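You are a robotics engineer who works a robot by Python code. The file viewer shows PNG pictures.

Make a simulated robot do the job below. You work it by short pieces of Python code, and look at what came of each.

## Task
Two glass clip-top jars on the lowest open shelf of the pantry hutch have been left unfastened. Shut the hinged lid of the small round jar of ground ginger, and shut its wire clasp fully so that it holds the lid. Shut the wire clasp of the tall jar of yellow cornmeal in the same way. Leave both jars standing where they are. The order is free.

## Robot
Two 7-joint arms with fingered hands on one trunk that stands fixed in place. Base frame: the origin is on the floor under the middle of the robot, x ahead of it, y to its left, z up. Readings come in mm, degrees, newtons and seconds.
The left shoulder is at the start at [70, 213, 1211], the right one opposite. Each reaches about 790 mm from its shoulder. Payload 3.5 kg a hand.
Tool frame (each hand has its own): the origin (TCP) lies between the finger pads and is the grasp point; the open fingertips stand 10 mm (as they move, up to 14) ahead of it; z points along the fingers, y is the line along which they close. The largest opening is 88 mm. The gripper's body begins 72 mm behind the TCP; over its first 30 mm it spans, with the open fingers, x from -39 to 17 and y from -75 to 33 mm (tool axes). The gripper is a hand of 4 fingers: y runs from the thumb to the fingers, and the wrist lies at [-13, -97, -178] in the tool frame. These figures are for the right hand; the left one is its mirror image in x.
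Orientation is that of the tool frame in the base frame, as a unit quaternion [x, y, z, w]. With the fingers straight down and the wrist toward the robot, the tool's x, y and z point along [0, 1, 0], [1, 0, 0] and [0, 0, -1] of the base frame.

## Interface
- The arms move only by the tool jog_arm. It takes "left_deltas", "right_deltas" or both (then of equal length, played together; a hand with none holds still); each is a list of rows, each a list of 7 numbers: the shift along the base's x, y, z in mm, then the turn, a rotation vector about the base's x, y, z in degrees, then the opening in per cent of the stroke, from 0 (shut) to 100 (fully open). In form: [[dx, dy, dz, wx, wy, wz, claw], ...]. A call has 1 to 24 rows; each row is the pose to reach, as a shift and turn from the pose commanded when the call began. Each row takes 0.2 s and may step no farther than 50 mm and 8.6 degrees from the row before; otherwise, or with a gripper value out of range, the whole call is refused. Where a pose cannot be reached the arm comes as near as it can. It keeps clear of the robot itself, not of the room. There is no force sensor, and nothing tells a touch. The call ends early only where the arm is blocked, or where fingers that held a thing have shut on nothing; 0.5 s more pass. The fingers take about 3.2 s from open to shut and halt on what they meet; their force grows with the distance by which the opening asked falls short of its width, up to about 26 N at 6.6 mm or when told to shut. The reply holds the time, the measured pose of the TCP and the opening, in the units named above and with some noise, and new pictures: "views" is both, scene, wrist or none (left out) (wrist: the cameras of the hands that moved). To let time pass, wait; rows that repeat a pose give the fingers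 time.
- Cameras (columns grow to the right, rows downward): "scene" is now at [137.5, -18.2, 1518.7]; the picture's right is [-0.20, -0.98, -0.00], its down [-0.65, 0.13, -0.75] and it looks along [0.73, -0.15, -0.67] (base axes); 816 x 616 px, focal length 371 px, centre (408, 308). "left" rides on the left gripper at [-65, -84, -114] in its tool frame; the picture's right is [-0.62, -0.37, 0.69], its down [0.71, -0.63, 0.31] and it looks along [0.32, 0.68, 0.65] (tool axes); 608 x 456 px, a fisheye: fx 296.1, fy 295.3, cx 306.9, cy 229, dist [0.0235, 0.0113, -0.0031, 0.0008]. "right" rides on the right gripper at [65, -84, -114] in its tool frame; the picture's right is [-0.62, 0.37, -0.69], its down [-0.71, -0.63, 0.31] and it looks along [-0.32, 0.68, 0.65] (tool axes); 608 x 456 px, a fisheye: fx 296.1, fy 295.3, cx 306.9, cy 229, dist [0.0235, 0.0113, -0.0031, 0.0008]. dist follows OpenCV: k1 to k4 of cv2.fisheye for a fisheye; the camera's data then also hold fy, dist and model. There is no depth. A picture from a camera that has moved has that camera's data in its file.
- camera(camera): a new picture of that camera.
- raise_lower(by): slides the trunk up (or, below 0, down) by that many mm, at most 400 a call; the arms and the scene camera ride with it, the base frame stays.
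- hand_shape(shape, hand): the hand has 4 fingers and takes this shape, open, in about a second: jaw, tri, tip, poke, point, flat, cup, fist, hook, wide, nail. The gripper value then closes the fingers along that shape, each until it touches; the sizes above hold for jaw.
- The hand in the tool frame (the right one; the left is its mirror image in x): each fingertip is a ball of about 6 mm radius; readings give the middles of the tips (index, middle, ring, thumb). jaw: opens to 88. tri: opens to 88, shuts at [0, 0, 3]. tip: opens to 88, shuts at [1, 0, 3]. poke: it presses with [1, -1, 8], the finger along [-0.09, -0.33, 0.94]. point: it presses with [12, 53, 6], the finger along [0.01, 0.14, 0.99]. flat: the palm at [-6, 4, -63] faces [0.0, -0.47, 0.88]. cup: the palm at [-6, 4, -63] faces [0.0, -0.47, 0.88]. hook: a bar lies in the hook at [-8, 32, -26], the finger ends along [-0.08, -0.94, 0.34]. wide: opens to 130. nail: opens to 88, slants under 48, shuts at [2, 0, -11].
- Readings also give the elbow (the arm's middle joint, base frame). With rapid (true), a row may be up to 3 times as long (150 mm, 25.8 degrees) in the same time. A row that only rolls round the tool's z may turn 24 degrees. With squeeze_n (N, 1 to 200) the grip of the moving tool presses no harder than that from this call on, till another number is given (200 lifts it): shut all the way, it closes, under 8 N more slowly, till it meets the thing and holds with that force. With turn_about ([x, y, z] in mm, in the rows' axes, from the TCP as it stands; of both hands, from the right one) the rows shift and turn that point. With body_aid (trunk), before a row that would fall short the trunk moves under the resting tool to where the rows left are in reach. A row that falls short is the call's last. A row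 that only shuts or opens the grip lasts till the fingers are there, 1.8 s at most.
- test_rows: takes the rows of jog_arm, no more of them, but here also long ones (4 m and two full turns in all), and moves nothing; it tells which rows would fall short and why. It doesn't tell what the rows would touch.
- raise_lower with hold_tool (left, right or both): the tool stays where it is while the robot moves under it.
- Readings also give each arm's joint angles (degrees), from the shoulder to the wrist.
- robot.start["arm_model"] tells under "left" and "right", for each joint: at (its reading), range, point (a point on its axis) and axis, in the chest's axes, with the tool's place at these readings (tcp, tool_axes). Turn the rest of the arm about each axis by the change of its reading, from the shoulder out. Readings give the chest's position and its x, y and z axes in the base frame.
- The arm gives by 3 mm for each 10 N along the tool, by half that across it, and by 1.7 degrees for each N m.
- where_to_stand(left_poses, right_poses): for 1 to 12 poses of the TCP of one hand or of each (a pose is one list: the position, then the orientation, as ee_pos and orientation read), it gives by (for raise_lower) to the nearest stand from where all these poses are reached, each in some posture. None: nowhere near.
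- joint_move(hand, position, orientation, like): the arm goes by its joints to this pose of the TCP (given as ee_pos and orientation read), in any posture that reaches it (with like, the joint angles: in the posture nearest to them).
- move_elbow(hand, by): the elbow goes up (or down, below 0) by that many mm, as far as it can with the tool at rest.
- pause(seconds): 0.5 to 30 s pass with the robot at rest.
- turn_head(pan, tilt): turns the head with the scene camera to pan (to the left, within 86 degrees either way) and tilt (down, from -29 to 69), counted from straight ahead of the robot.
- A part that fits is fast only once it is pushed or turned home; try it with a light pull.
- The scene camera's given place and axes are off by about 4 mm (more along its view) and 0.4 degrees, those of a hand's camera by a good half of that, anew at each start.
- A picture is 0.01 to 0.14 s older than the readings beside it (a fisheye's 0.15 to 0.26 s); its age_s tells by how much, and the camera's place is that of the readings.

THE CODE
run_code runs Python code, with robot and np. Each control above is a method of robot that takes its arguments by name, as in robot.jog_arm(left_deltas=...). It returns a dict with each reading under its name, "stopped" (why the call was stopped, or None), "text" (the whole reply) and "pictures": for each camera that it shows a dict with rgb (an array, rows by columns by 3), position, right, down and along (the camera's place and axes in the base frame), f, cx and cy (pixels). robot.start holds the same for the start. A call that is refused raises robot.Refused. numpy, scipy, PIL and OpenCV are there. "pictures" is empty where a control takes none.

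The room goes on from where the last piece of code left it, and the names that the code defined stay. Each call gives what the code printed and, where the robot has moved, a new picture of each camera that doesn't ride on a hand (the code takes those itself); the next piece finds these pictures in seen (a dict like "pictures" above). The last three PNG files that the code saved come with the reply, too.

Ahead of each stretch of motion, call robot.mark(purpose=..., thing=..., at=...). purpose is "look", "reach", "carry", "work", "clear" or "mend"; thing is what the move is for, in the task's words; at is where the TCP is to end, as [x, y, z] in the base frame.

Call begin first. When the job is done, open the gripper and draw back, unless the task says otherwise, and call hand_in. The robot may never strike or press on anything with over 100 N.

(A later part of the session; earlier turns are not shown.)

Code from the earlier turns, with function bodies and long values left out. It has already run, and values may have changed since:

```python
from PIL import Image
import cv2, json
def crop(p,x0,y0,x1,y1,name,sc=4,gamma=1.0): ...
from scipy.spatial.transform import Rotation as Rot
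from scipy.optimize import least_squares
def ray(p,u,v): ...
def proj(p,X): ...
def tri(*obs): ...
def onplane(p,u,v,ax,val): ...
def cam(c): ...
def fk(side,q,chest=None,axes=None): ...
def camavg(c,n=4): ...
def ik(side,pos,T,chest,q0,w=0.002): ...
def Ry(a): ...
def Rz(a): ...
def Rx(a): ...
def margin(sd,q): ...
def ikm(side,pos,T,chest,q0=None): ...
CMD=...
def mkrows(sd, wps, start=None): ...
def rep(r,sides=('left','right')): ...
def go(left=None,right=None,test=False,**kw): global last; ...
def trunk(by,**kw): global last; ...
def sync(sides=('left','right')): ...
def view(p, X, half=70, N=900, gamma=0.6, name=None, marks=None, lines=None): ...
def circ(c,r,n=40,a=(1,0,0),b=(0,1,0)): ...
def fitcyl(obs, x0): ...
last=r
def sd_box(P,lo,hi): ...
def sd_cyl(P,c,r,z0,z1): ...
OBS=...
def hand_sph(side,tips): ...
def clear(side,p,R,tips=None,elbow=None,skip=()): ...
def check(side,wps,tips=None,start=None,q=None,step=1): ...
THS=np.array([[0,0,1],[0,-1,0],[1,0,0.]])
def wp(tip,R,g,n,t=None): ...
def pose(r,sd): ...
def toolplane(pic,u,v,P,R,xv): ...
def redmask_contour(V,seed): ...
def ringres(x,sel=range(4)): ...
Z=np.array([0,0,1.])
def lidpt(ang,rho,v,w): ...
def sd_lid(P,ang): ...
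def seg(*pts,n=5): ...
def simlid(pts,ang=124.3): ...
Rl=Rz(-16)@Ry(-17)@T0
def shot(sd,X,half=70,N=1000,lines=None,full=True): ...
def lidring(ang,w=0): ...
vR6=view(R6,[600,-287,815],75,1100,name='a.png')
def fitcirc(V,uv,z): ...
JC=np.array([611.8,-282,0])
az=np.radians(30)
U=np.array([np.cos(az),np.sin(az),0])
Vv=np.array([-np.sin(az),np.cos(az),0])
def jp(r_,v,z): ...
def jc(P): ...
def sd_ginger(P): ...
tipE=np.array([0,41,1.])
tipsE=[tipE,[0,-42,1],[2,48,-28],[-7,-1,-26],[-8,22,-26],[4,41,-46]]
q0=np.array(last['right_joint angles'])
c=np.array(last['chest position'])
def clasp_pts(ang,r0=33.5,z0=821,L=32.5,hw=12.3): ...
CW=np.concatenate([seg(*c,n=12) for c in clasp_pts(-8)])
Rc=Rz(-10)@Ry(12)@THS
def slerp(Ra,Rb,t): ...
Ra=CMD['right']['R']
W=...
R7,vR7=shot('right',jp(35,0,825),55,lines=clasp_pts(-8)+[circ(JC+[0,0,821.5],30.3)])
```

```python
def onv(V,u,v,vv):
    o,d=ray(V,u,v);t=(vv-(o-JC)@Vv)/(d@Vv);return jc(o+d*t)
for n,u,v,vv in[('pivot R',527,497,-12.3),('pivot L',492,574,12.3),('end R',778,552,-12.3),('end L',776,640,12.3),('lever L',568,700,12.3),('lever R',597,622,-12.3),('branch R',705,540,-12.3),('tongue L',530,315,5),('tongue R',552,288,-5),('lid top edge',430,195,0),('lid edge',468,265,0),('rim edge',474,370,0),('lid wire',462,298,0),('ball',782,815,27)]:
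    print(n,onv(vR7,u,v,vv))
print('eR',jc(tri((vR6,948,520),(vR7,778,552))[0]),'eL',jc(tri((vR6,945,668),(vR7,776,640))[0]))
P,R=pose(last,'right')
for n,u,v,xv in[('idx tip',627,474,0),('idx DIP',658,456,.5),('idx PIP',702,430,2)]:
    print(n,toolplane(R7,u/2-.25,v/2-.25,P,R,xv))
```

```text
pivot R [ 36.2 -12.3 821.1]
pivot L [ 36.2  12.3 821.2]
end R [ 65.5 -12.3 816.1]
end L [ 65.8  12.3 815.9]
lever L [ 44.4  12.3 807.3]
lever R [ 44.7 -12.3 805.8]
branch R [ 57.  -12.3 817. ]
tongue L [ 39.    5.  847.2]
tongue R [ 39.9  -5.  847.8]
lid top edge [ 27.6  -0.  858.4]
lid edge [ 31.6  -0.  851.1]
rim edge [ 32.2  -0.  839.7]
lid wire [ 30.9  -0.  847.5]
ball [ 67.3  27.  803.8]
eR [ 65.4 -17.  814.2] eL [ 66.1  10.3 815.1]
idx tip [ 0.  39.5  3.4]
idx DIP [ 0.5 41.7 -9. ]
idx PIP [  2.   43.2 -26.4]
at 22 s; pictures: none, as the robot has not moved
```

```python
def clasp_pts(ang,r0=36.2,z0=821.2,L=30,hw=12.3):
    a=np.radians(ang);f=lambda l,t,v:jp(r0+l*np.cos(a)-t*np.sin(a),v,z0+l*np.sin(a)+t*np.cos(a))
    return [np.array([f(0,0,hw),f(L,0,hw),f(L,0,-hw),f(0,0,-hw)]),np.array([f(21.3,0,hw),f(10.7,-13,hw),f(10.7,-13,-hw),f(21.3,0,-hw)])]
def ballpt(a,l,v,d=7.5):
    a=np.radians(a);return jp(36.2+l*np.cos(a)+d*np.sin(a),v,821.2+l*np.sin(a)-d*np.cos(a))
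tipE=np.array([0,40,3.]);OBS.pop('clasp')
off=np.array([0.6,0.3,1.6])
def Rcl(y): return Rz(y)@Ry(12)@THS
W=[wp(jp(66,15,804.5)+off,Rc,80,1),wp(jp(64,6,805.5)+off,Rc,80,1)]
for a in range(-10,71,10):
    t=(a+10)/80;W.append(wp(ballpt(a,28.5+1.5*t,5+2*t)+off,Rcl(-10+7*t*t),80,1))
q=check('right',W,tipsE,step=2);r=go(right=W,test=True)
if r['text'].startswith('every row'):
    robot.mark(purpose="work",thing="wire clasp of the ginger jar",at=[float(x) for x in wp(ballpt(93,32,9),Rcl(0),80,1)[0]])
    r=go(right=W)
    R8,vR8=shot('right',jp(30,0,835),50,lines=clasp_pts(70)+[circ(JC+[0,0,821.2],30.3)],full=False)
    v=view(R8,jp(30,0,835),50,1000,name='c.png')
```

```text
0 [ 551.8 -261.8  806.7] q [134. -16.  20. 117.  79.  15. 154.] 0.0 {'stile': (12, 20), 'ginger': (19, 15), 'red': (35, 11), 'shelf': (40, 8)}
2 [ 559.4 -269.   811.1] q [134. -15.  19. 116.  78.  16. 152.] 0.0 {'stile': (12, 20), 'ginger': (17, 15), 'red': (32, 11), 'wall': (43, 17)}
4 [ 556.3 -270.   821.1] q [136. -14.  19. 117.  78.  16. 151.] 0.0 {'stile': (9, 20), 'ginger': (25, 15), 'red': (36, 11), 'wall': (42, 17)}
6 [ 555.7 -269.1  831.6] q [138. -13.  20. 119.  77.  17. 150.] 0.0 {'stile': (9, 20), 'ginger': (29, 15), 'red': (39, 11), 'wall': (42, 17)}
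8 [ 557.6 -266.5  841.3] q [141. -12.  20. 120.  76.  20. 148.] 0.0 {'stile': (11, 8), 'ginger': (24, 15), 'red': (42, 11), 'wall': (44, 17)}
10 [ 561.7 -262.3  849. ] q [143. -11.  20. 121.  74.  23. 145.] 0.0 {'stile': (14, 8), 'ginger': (17, 15), 'red': (40, 16), 'wall': (46, 17)}
every row is in reach
right fingertips at the last pose, as now bent (base frame): [[561.0, -303.0, 847.0], [522.0, -257.0, 849.0], [512.0, -254.0, 837.0], [565.0, -221.0, 847.0]]
t 25.0 stopped: None chest [2.3, -0.9, 880.3]
right [561.7, -262.5, 847.2] err [-0.  -0.2 -1.8] [ 0.1  0.5 -0.2] w 70.0 q [143.4, -10.6, 20.3, 121.7, 73.7, 22.1, 145.6] elb [264.6, -148.1, 1097.1] 
  tips [[0.1, 40.8, 2.0], [-6.6, -3.0, -38.8], [-20.8, -6.2, -45.6], [-0.1, -42.5, 1.6]]
tips [ 561.4 -303.3  846.8  565.6 -220.2  846.8]
at 25 s; pictures: scene, b.png, c.png
```

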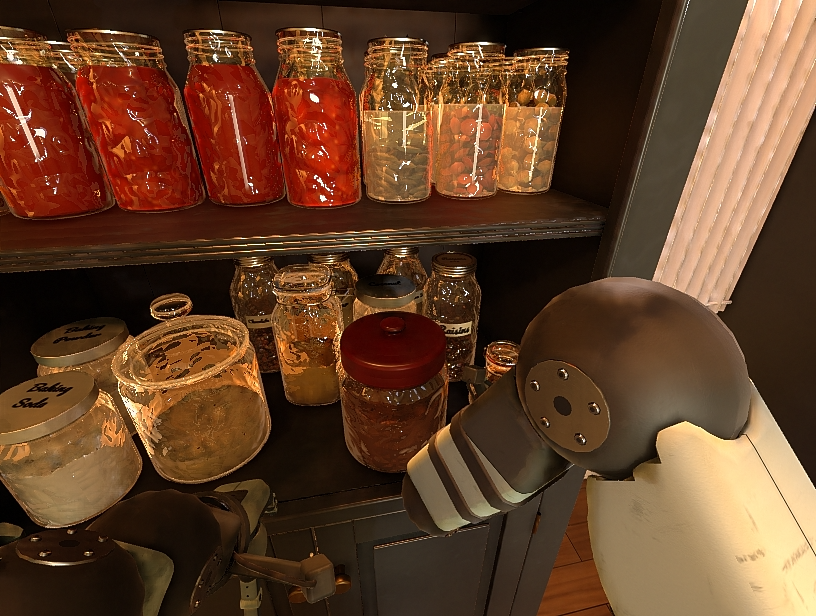

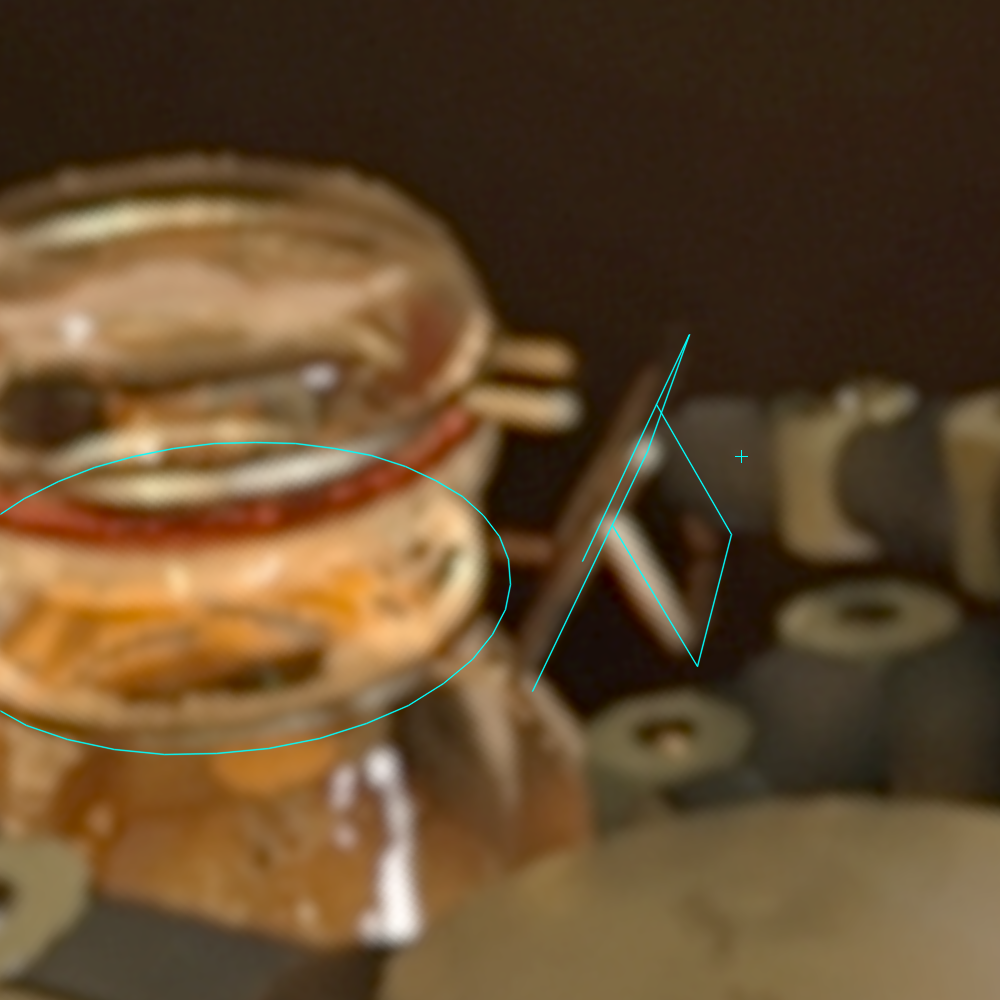

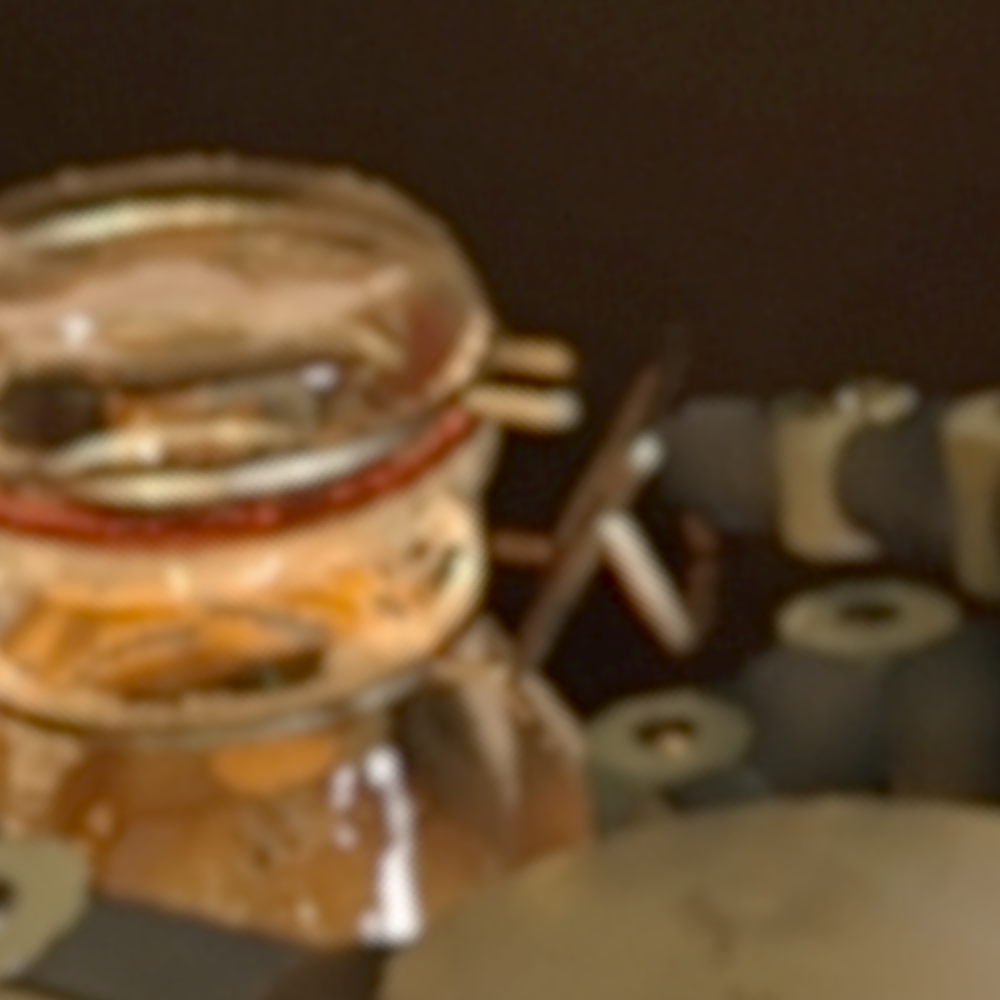

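```python
GM=dict(r0=36.2,z0=821.2,L=30,hw=12.3,tr=39.5,tz=847.5,tv=5,nr=30.3,lv=(10.7,-13))
def jarpts(x,G):
    C=np.array([x[0],x[1],0]);a_=np.radians(x[2]);u=np.array([np.cos(a_),np.sin(a_),0]);v=np.array([-u[1],u[0],0]);a=np.radians(x[3]);dz=x[4] if len(x)>4 else 0
    J=lambda r_,vv,z:C-r_*u+vv*v+(z+dz)*Z
    f=lambda l,t,vv:J(G['r0']+l*np.cos(a)-t*np.sin(a),vv,G['z0']+l*np.sin(a)+t*np.cos(a))
    D={}
    for n,sg in(('L',1),('R',-1)):
        D['p'+n]=f(0,0,sg*G['hw']);D['e'+n]=f(G['L'],0,sg*G['hw']);D['l'+n]=f(*G['lv'],sg*G['hw']);D['t'+n]=J(G['tr'],sg*G['tv'],G['tz'])
    D['ring']=circ(C+[0,0,G['z0']+dz],G['nr'],720)
    return D
def fitjar(V,obs,ring,x0,G=GM):
    def f(x):
        D=jarpts(x,G);o=[]
        for k,uv in obs.items(): o+=list(proj(V,D[k])[0]-uv)
        if ring:
            Rg=proj(V,D['ring']);o+=[np.linalg.norm(Rg-uv,axis=1).min() for uv in ring]
        return np.r_[o,x[4]*8]
    r=least_squares(f,[*x0,0.01],diff_step=None,x_scale=1.0);return r.x,np.round(r.fun)
print(fitjar(vR8,dict(tL=(567,408),tR=(566,358),eL=(645,455),eR=(678,332),lL=(685,640),lR=(700,527),pR=(555,550),pL=(522,672)),[(482,570),(400,690),(180,740),(0,715)],[612,-282,30,68]))
print(fitjar(vR7,dict(pR=(527,497),pL=(492,574),eR=(778,552),eL=(776,640),lL=(568,700),lR=(597,622),tL=(530,315),tR=(552,288)),[(0,600),(200,620),(400,575),(462,515)],[612,-282,30,-10]))
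```

```text
(array([ 615.3, -281.7,   33.5,   65.6,   -0.7]), array([ -4.,  -0.,  12.,   4.,   5., -12.,  -2.,  -4.,  -4.,  12.,   2.,  -3.,  -2.,  -6.,  -6.,   0.,   2.,   3.,   6.,   1.,  -6.]))
(array([ 612.2, -282.5,   29.6,  -10. ,   -0.1]), array([ 1., -1., -1., -0.,  2.,  1., -2., -1.,  0.,  6., -1., -6.,  5., -2., -3.,  3.,  2.,  2.,  1.,  1., -1.]))
at 25 s; pictures: none, as the robot has not moved
```

```python
def setjar(x):
    global JC,U,Vv
    JC=np.array([x[0],x[1],0]);az=np.radians(x[2]);U=np.array([np.cos(az),np.sin(az),0]);Vv=np.array([-np.sin(az),np.cos(az),0])
setjar([615.3,-281.7,33.5])
b0=CMD['right']['p']+CMD['right']['R']@tipE;print(jc(b0-off))
W=[wp(b0+4.5*U+2.2*Z+.2*Vv,Rcl(-2),80,2),wp(b0+9.5*U+3.8*Z+.4*Vv,Rcl(-1),80,3)]
r=go(right=W)
R9,vR9=shot('right',jp(30,0,835),50,lines=clasp_pts(84)+[circ(JC+[0,0,820.5],30.3)],full=False)
v=view(R9,jp(30,0,835),50,1000,name='c.png',gamma=.5)
```

```text
[ 56.1  11.9 846.8]
t 26.4 stopped: None chest [2.2, -0.9, 880.3]
right [566.9, -258.4, 851.7] err [-1.1 -1.6 -1.1] [ 0.1  0.6 -0.6] w 70.7 q [144.2, -10.0, 20.4, 121.0, 72.2, 23.3, 143.0] elb [259.2, -154.4, 1099.4] 
  tips [[-0.6, 41.3, 2.2], [-6.6, -3.0, -38.8], [-20.8, -6.2, -45.6], [-0.1, -42.5, 1.6]]
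tips [ 567.8 -299.7  850.6  569.6 -216.   851.3]
at 26 s; pictures: scene, b.png, c.png
```

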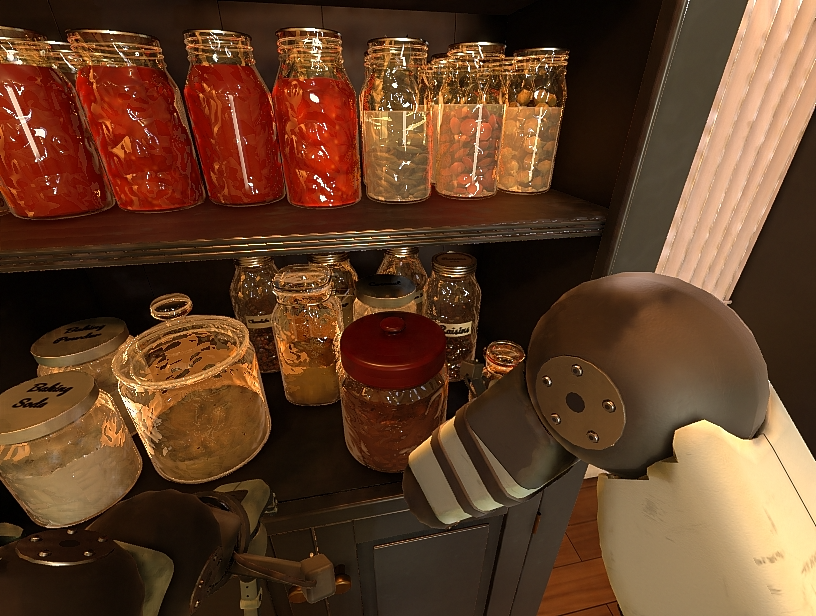

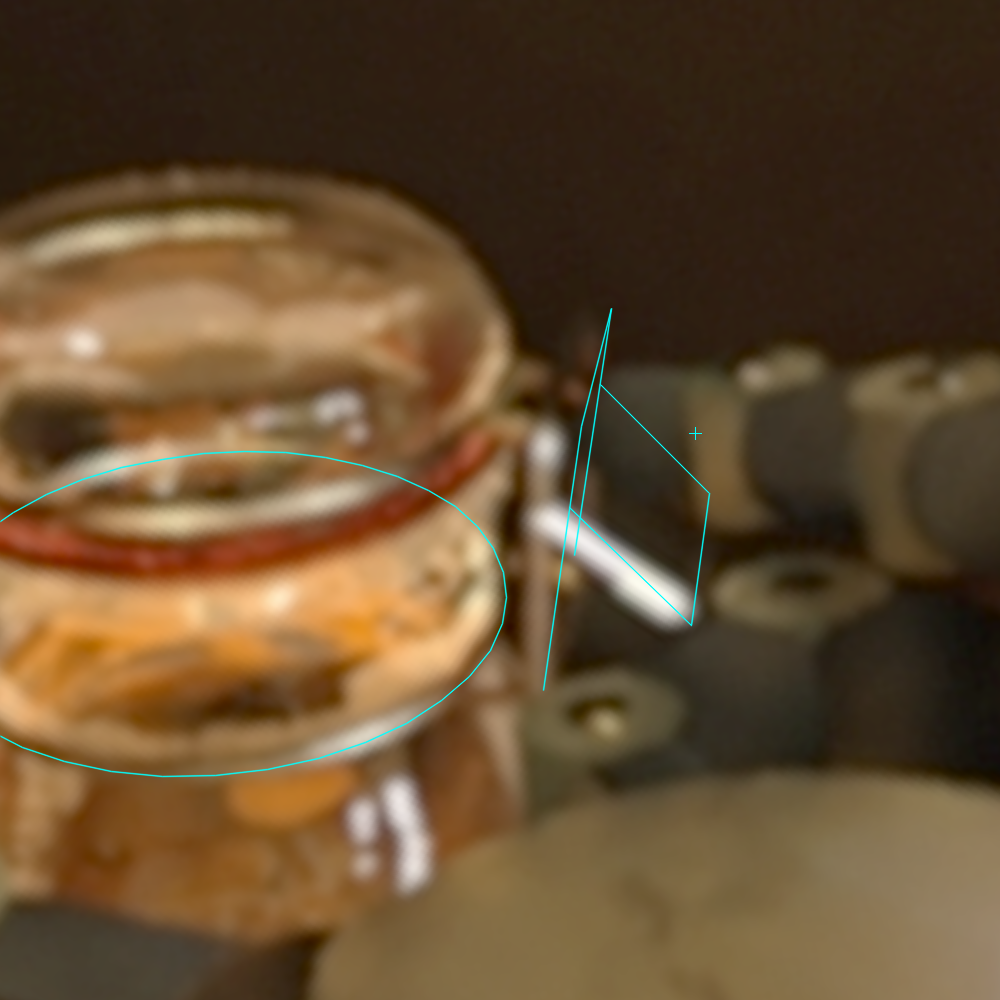

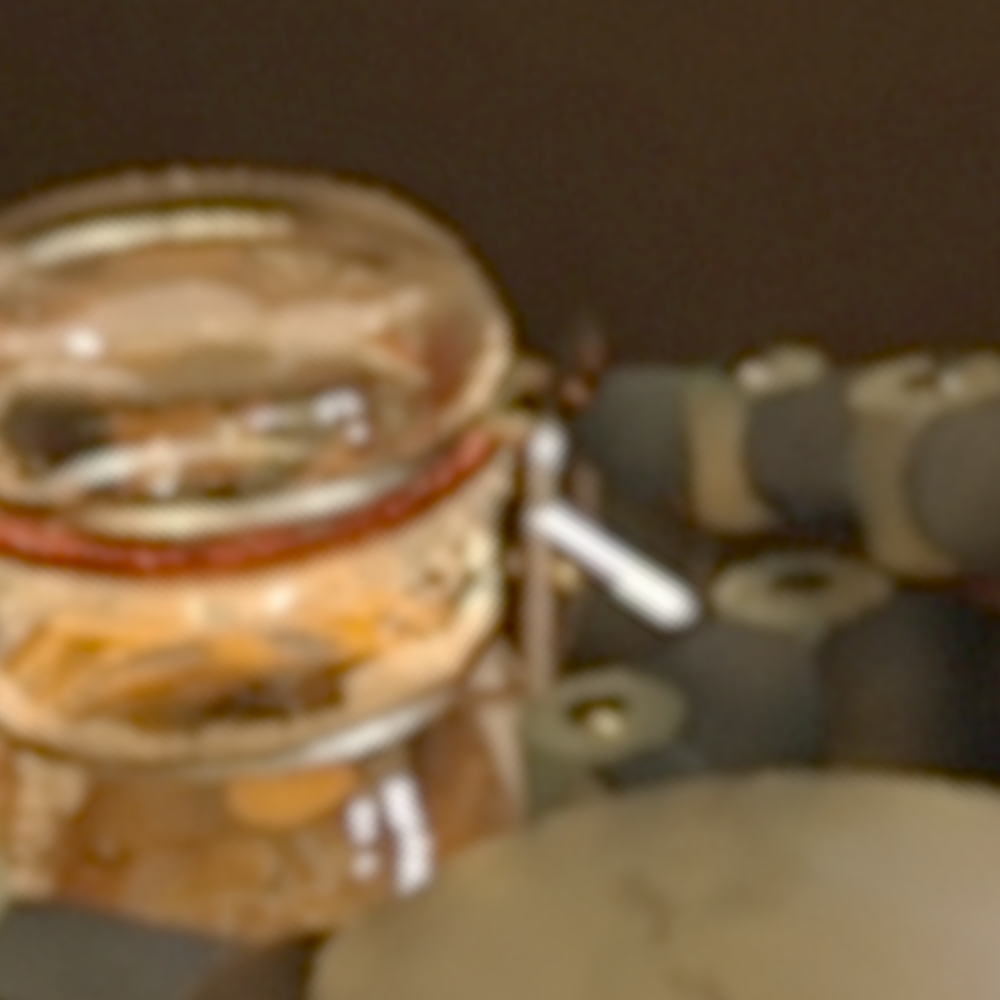

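```python
x9,res=fitjar(vR9,dict(eL=(548,440),eR=(585,325),lL=(682,612),pR=(568,572)),[(497,590),(400,728),(180,772),(0,735)],[615,-282,33,88]);print(x9,res)
P,R=pose(last,'right');tb=R@np.array([-.6,40.3,3.4])+P
setjar(x9);print(jc(tb))
R9=camavg('right',15)
v=view(R9,jp(36,0,842),25,1000,name='c.png',gamma=.45)
v=view(R9,jp(36,0,842),25,1000,name='b.png',gamma=.45,lines=[c+[0,0,x9[4]] for c in clasp_pts(x9[3])])
```

```text
[ 615.5 -281.6   33.    88.9   -0.9] [ -0.  -7.  -1. -10.  -5.  12.   5.  -8.   7.   2.   6.   3.  -7.]
[ 48.4  10.9 850.3]
at 26 s; pictures: c.png, b.png
```

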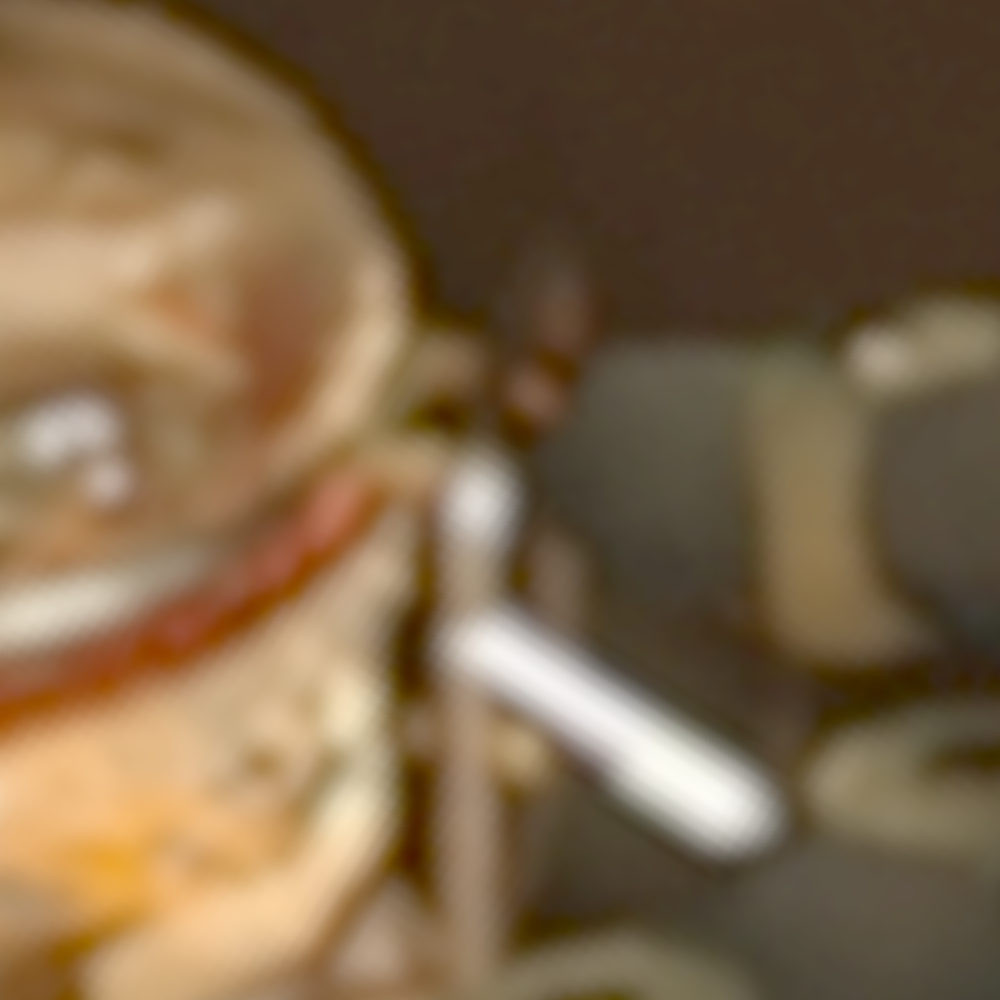

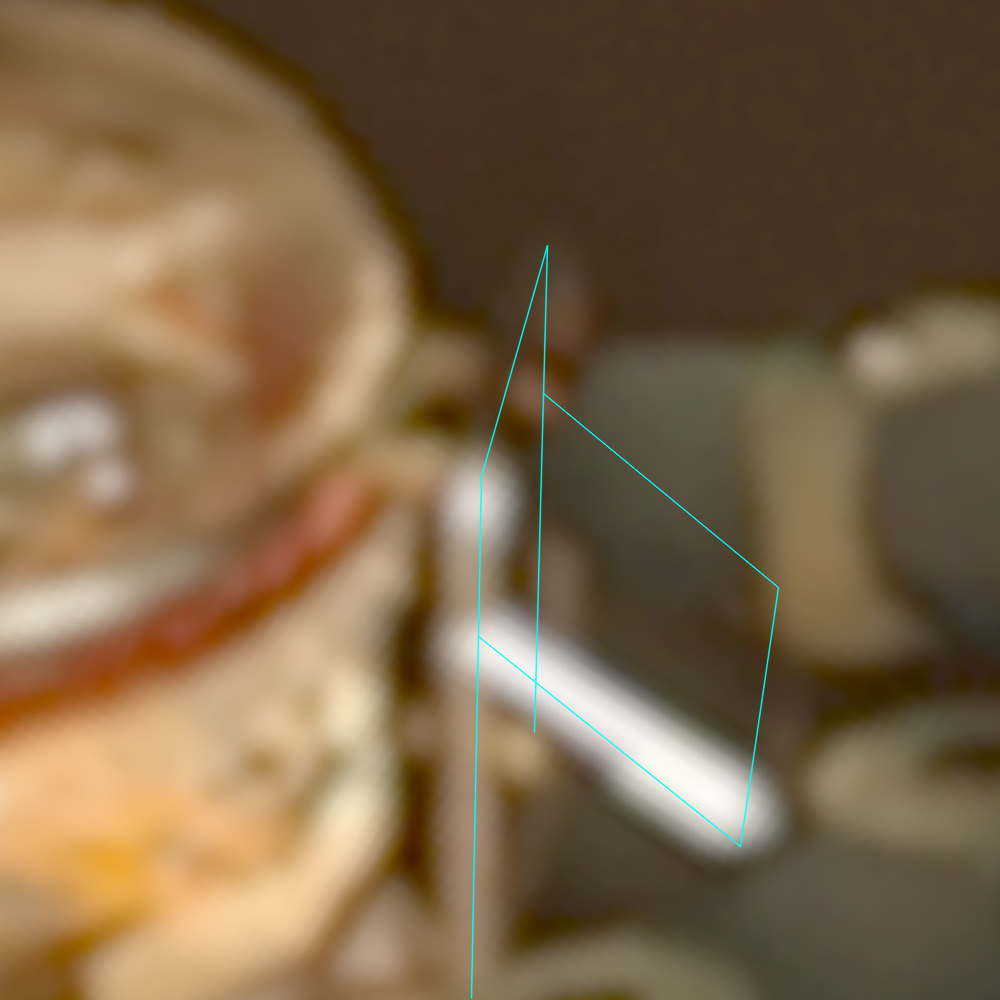

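```python
def fresh(sd):
    global last
    r=robot.camera(camera=sd)
    if sd+'_ee_pos' in r: last=r
    else: print('no readings',list(r))
    return pose(last,sd)
P,R=fresh('right');print(jc(R@np.array([-.6,40.3,3.4])+P),last['right_fingertips'])
b0=CMD['right']['p']+CMD['right']['R']@tipE
W=[wp(b0+3*U+0.8*Z,Rcl(-1),80,2),(None,None,None,1)]
r=go(right=W)
R10=camavg('right',12);P,R=fresh('right');print(jc(R@np.array([-.6,40.3,3.4])+P),last['right_fingertips'])
vR10=view(R10,jp(30,0,835),50,1000,name='c.png',gamma=.5)
v=view(R10,jp(30,0,835),50,1000,name='b.png',gamma=.5,lines=[c+[0,0,x9[4]] for c in clasp_pts(x9[3])]+[circ(JC+[0,0,820.3],30.3)])
v=view(R9,jp(30,0,835),50,1000,name='a.png',gamma=.5)
```

```text
no readings ['stopped', 'text', 'taken', 'pictures']
[ 48.4  10.9 850.3] [[-0.6, 41.3, 2.2], [-6.6, -3.0, -38.8], [-20.8, -6.2, -45.6], [-0.1, -42.5, 1.6]]
t 27.1 stopped: None chest [2.0, -0.9, 880.4]
right [569.6, -256.6, 853.0] err [-0.9 -1.5 -0.6] [-0.   0.6 -0.6] w 70.3 q [143.9, -10.1, 20.4, 120.1, 72.1, 23.0, 142.4] elb [262.1, -151.2, 1100.0] 
  tips [[-0.5, 42.2, 1.9], [-6.6, -3.0, -38.8], [-20.8, -6.2, -45.6], [-0.1, -42.5, 1.6]]
no readings ['stopped', 'text', 'taken', 'pictures']
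[ 45.2  10.9 851.7] [[-0.5, 42.2, 1.9], [-6.6, -3.0, -38.8], [-20.8, -6.2, -45.6], [-0.1, -42.5, 1.6]]
at 27 s; pictures: scene, c.png, b.png, a.png
```

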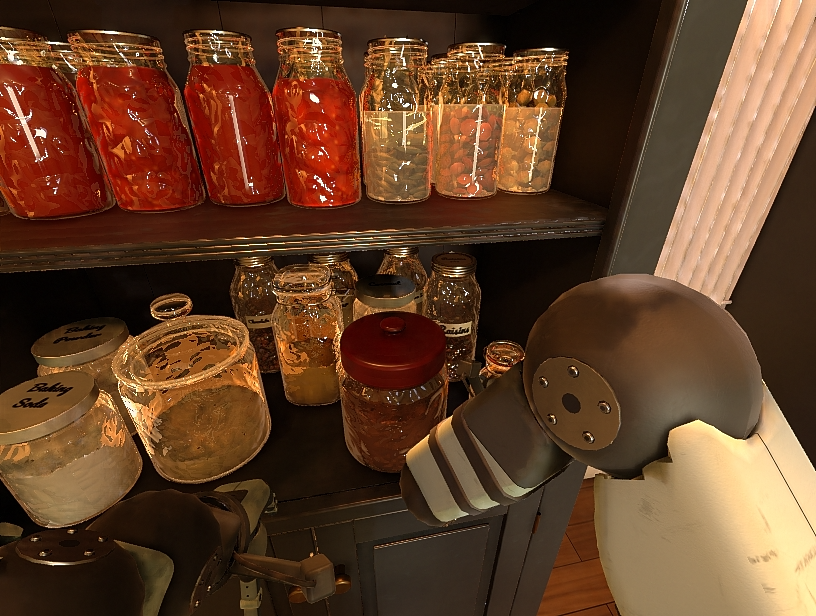

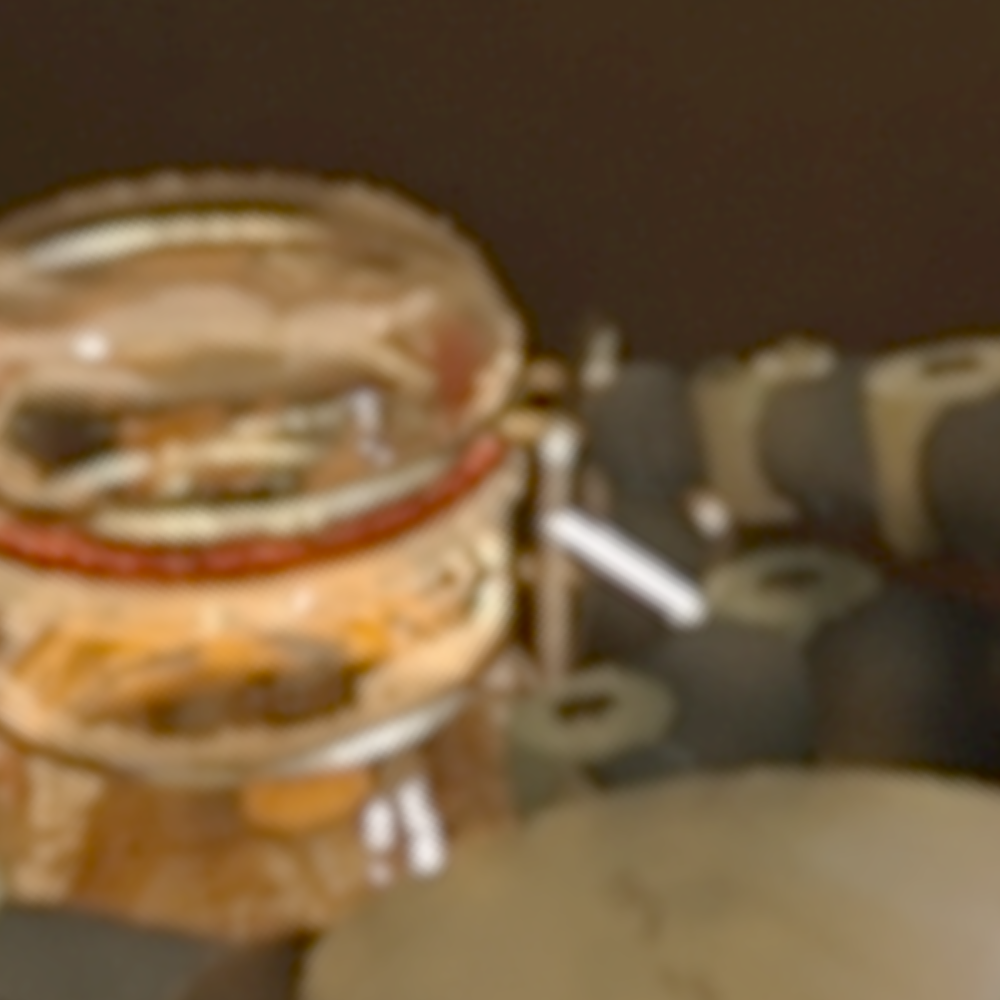

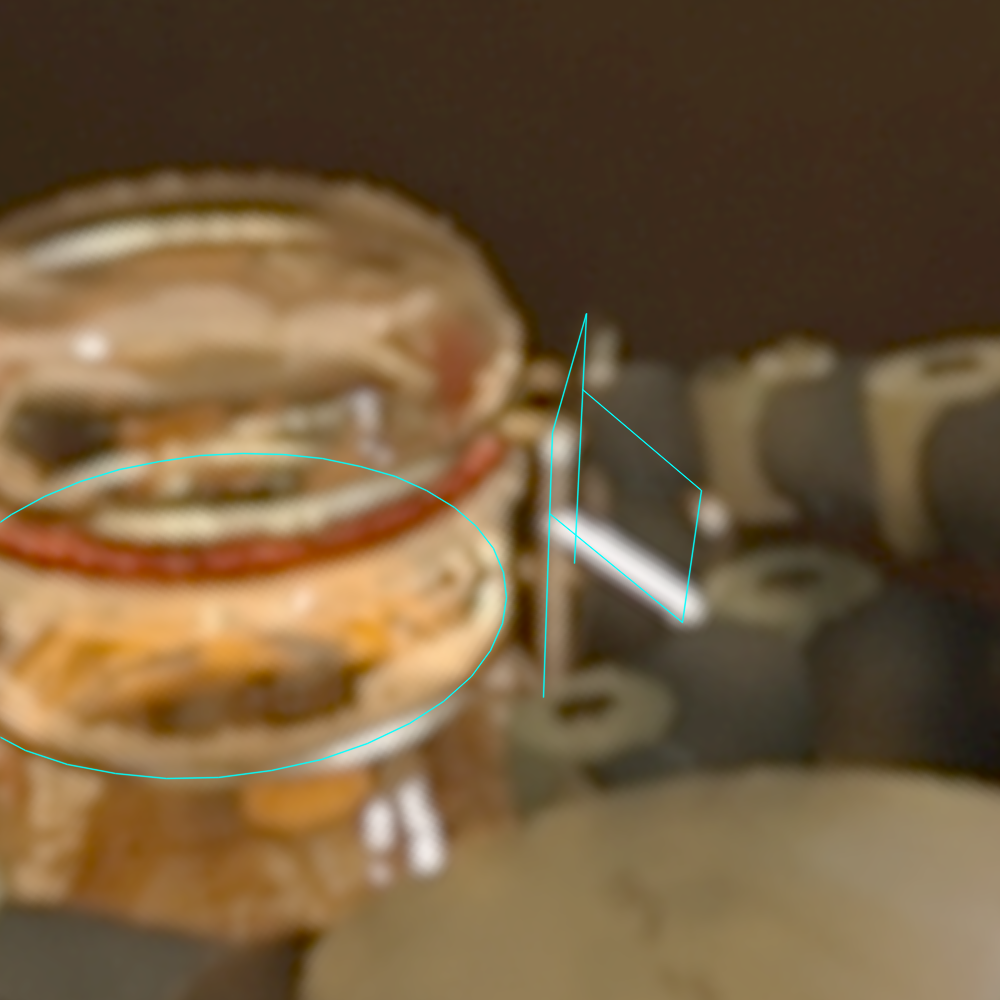

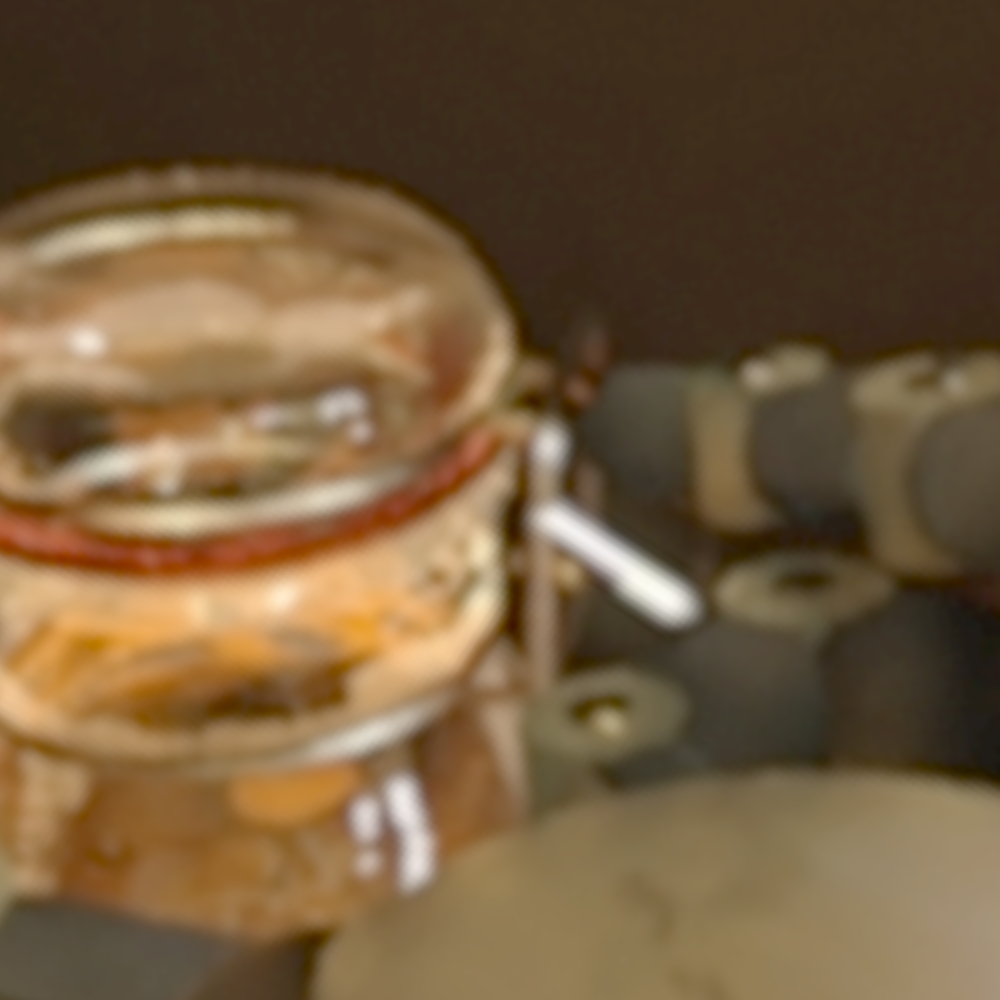

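```python
ims=[]
for p_ in(R7,R8,R9,R10):
    a=p_['rgb'][185:285,270:385];a=(255*(a/255.)**.5).astype(np.uint8);a=cv2.resize(a,None,fx=5,fy=5,interpolation=cv2.INTER_CUBIC)
    for u,v in[(305,237),(329,228),(351,215)]: cv2.drawMarker(a,(int((u-270)*5),int((v-185)*5)),(0,255,255),cv2.MARKER_CROSS,10,1)
    ims.append(a)
Image.fromarray(np.vstack([np.hstack(ims[:2]),np.hstack(ims[2:])])).save('a.png')
for p_ in(R8,R9,R10):print(p_['position'],p_['along']*100,p_['right']*100)
Image.fromarray(cv2.resize((255*(R10['rgb']/255.)**.6).astype(np.uint8),None,fx=2,fy=2,interpolation=cv2.INTER_CUBIC)).save('b.png')
```

```text
[ 469.  -173.6  935. ] [ 52.9 -71.4 -45.9] [-82.9 -32.1 -45.7]
[ 473.1 -170.7  940.1] [ 55.  -69.7 -46. ] [-82.  -34.7 -45.5]
[ 474.4 -169.2  940.2] [ 54.8 -69.9 -46. ] [-82.1 -34.6 -45.4]
at 27 s; pictures: a.png, b.png
```

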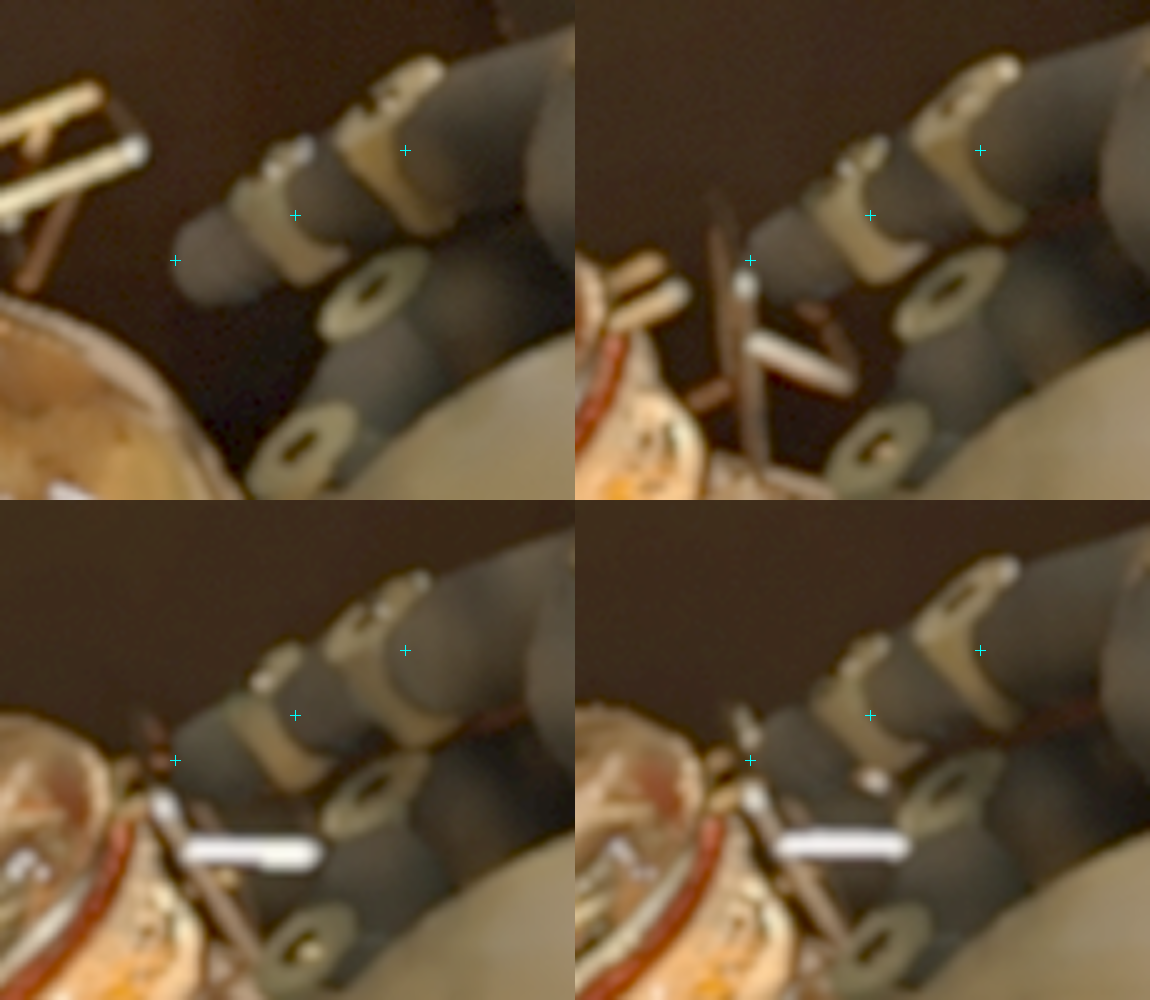

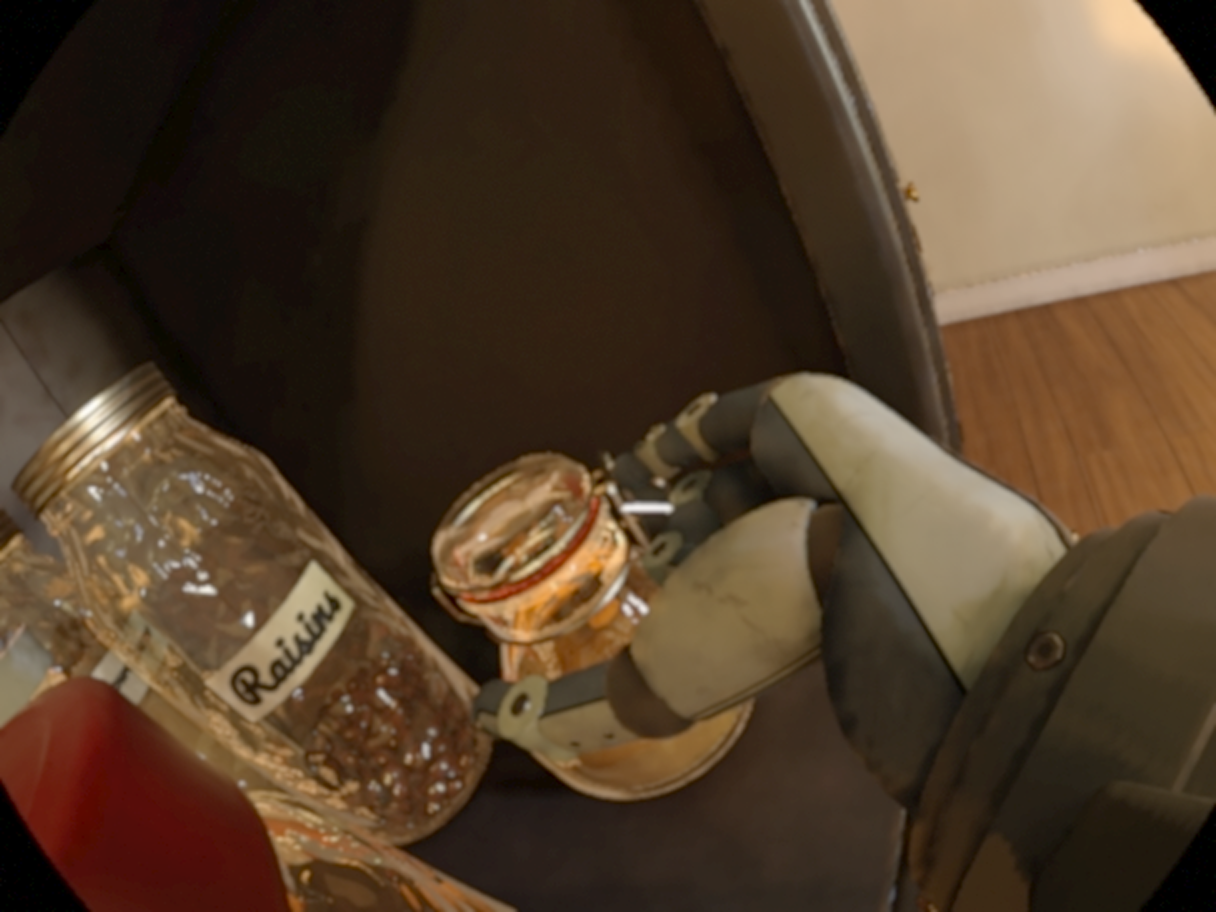

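```python
b0=CMD['right']['p']+CMD['right']['R']@tipE
W=[wp(b0+3.2*U+0.3*Z,Rcl(-1),80,2)]
r=go(right=W)
R11=camavg('right',12);P,R=pose(last,'right');print(jc(R@np.array([-.6,40.3,3.4])+P),R11['position'])
vR11=view(R11,jp(30,0,835),50,1000,name='c.png',gamma=.5)
v=view(R11,jp(30,0,835),50,1000,name='b.png',gamma=.5,lines=[c+[0,0,x9[4]] for c in clasp_pts(x9[3])]+[circ(JC+[0,0,820.3],30.3)])
```

```text
t 28.0 stopped: None chest [2.0, -1.0, 880.3]
right [572.9, -253.4, 851.8] err [-0.3 -0.  -2.1] [-0.1  0.5 -0.7] w 70.4 q [143.8, -10.2, 20.4, 119.4, 72.0, 22.8, 141.8] elb [264.5, -153.4, 1099.4] 
  tips [[-0.5, 42.2, 1.9], [-6.6, -3.0, -38.8], [-20.8, -6.2, -45.6], [-0.1, -42.5, 1.6]]
[ 40.7  11.9 850.6] [ 477.8 -168.5  940.3]
at 28 s; pictures: scene, c.png, b.png
```

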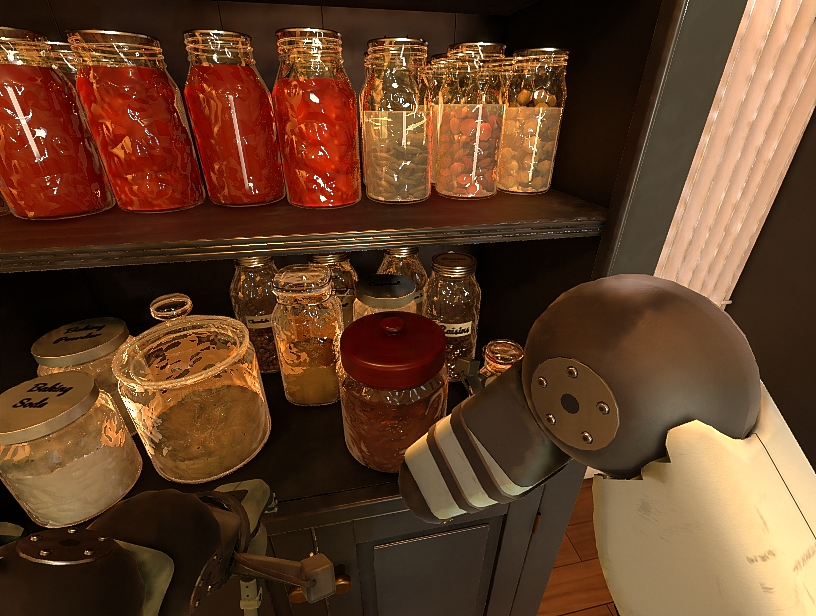

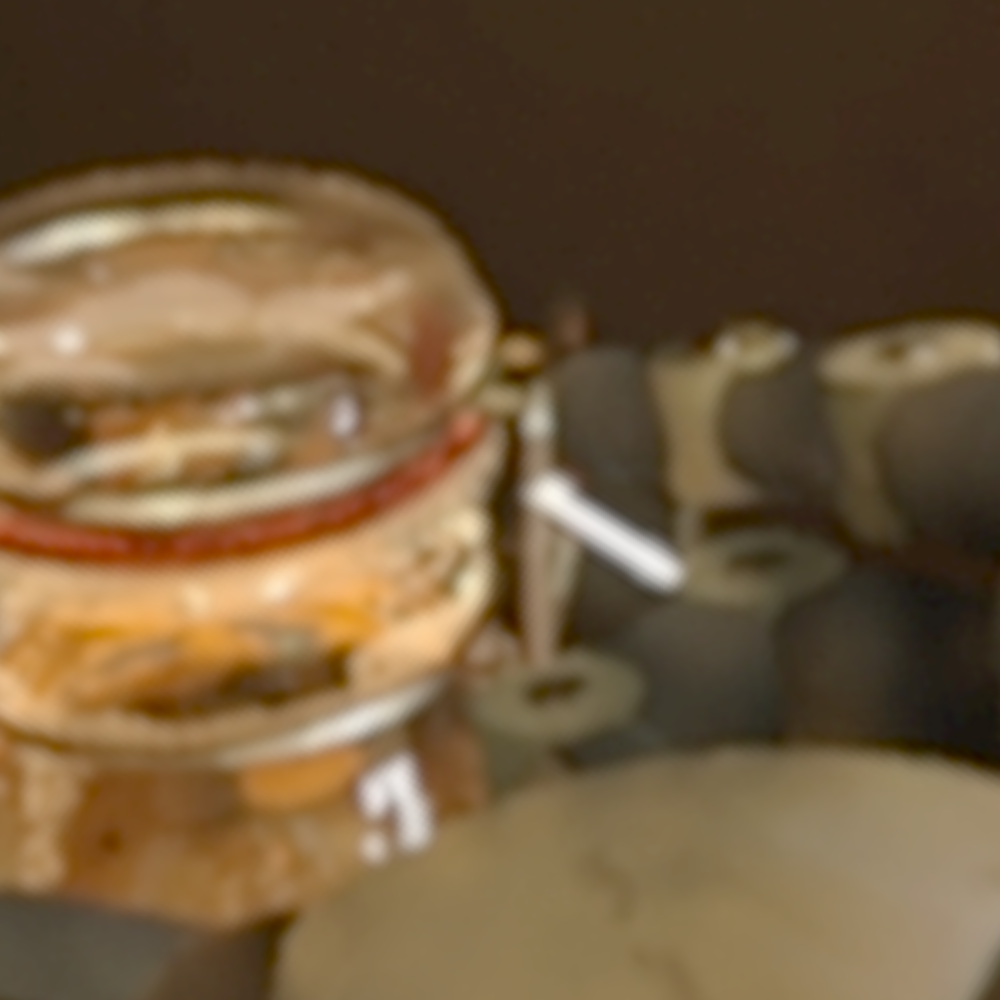

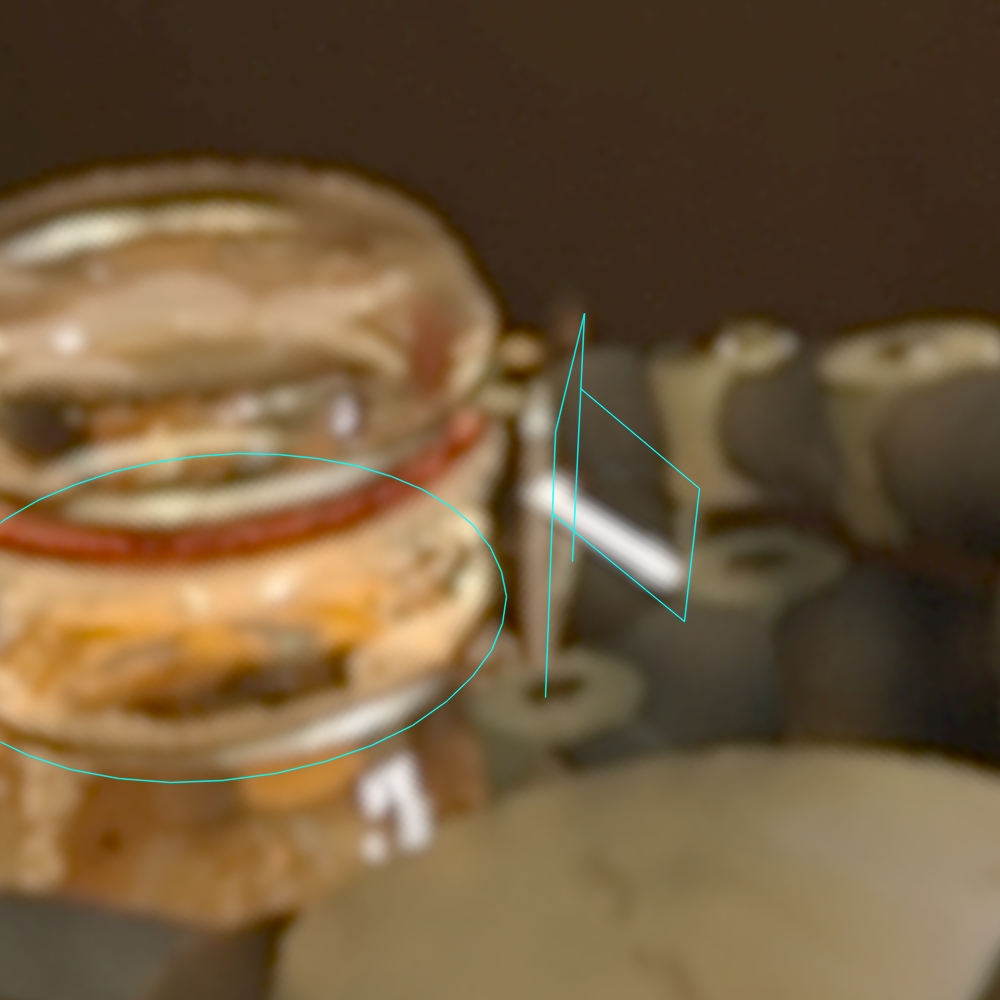

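```python
b0=CMD['right']['p']+CMD['right']['R']@tipE
W=[wp(b0-5*U,Rcl(-1),80,2),wp(b0-14*U+3*Z,Rcl(-1),80,1),wp(b0+[-24,-4,16],Rcl(-1),80,1),wp(b0+[-30,6,32],Rcl(-1),80,1)]
robot.mark(purpose="clear",thing="wire clasp of the ginger jar",at=[float(x) for x in W[-1][0]])
r=go(right=W)
R12=camavg('right',12)
vR12=view(R12,jp(20,0,835),50,1000,name='c.png',gamma=.5)
v=view(R12,jp(20,0,835),50,1000,name='b.png',gamma=.5,lines=[c+[0,0,x9[4]] for c in clasp_pts(90)]+[circ(JC+[0,0,820.3],30.3)])
```

```text
t 29.5 stopped: None chest [2.2, -0.8, 880.3]
right [542.0, -248.2, 882.6] err [-1.2 -0.8 -3.3] [ 0.   0.8 -0.5] w 70.7 q [152.1, -9.6, 24.5, 126.5, 72.7, 19.2, 142.2] elb [227.1, -154.9, 1123.7] 
  tips [[0.0, 41.1, 2.7], [-6.6, -3.0, -38.8], [-20.8, -6.2, -45.6], [-0.1, -42.5, 1.6]]
at 29 s; pictures: scene, c.png, b.png
```

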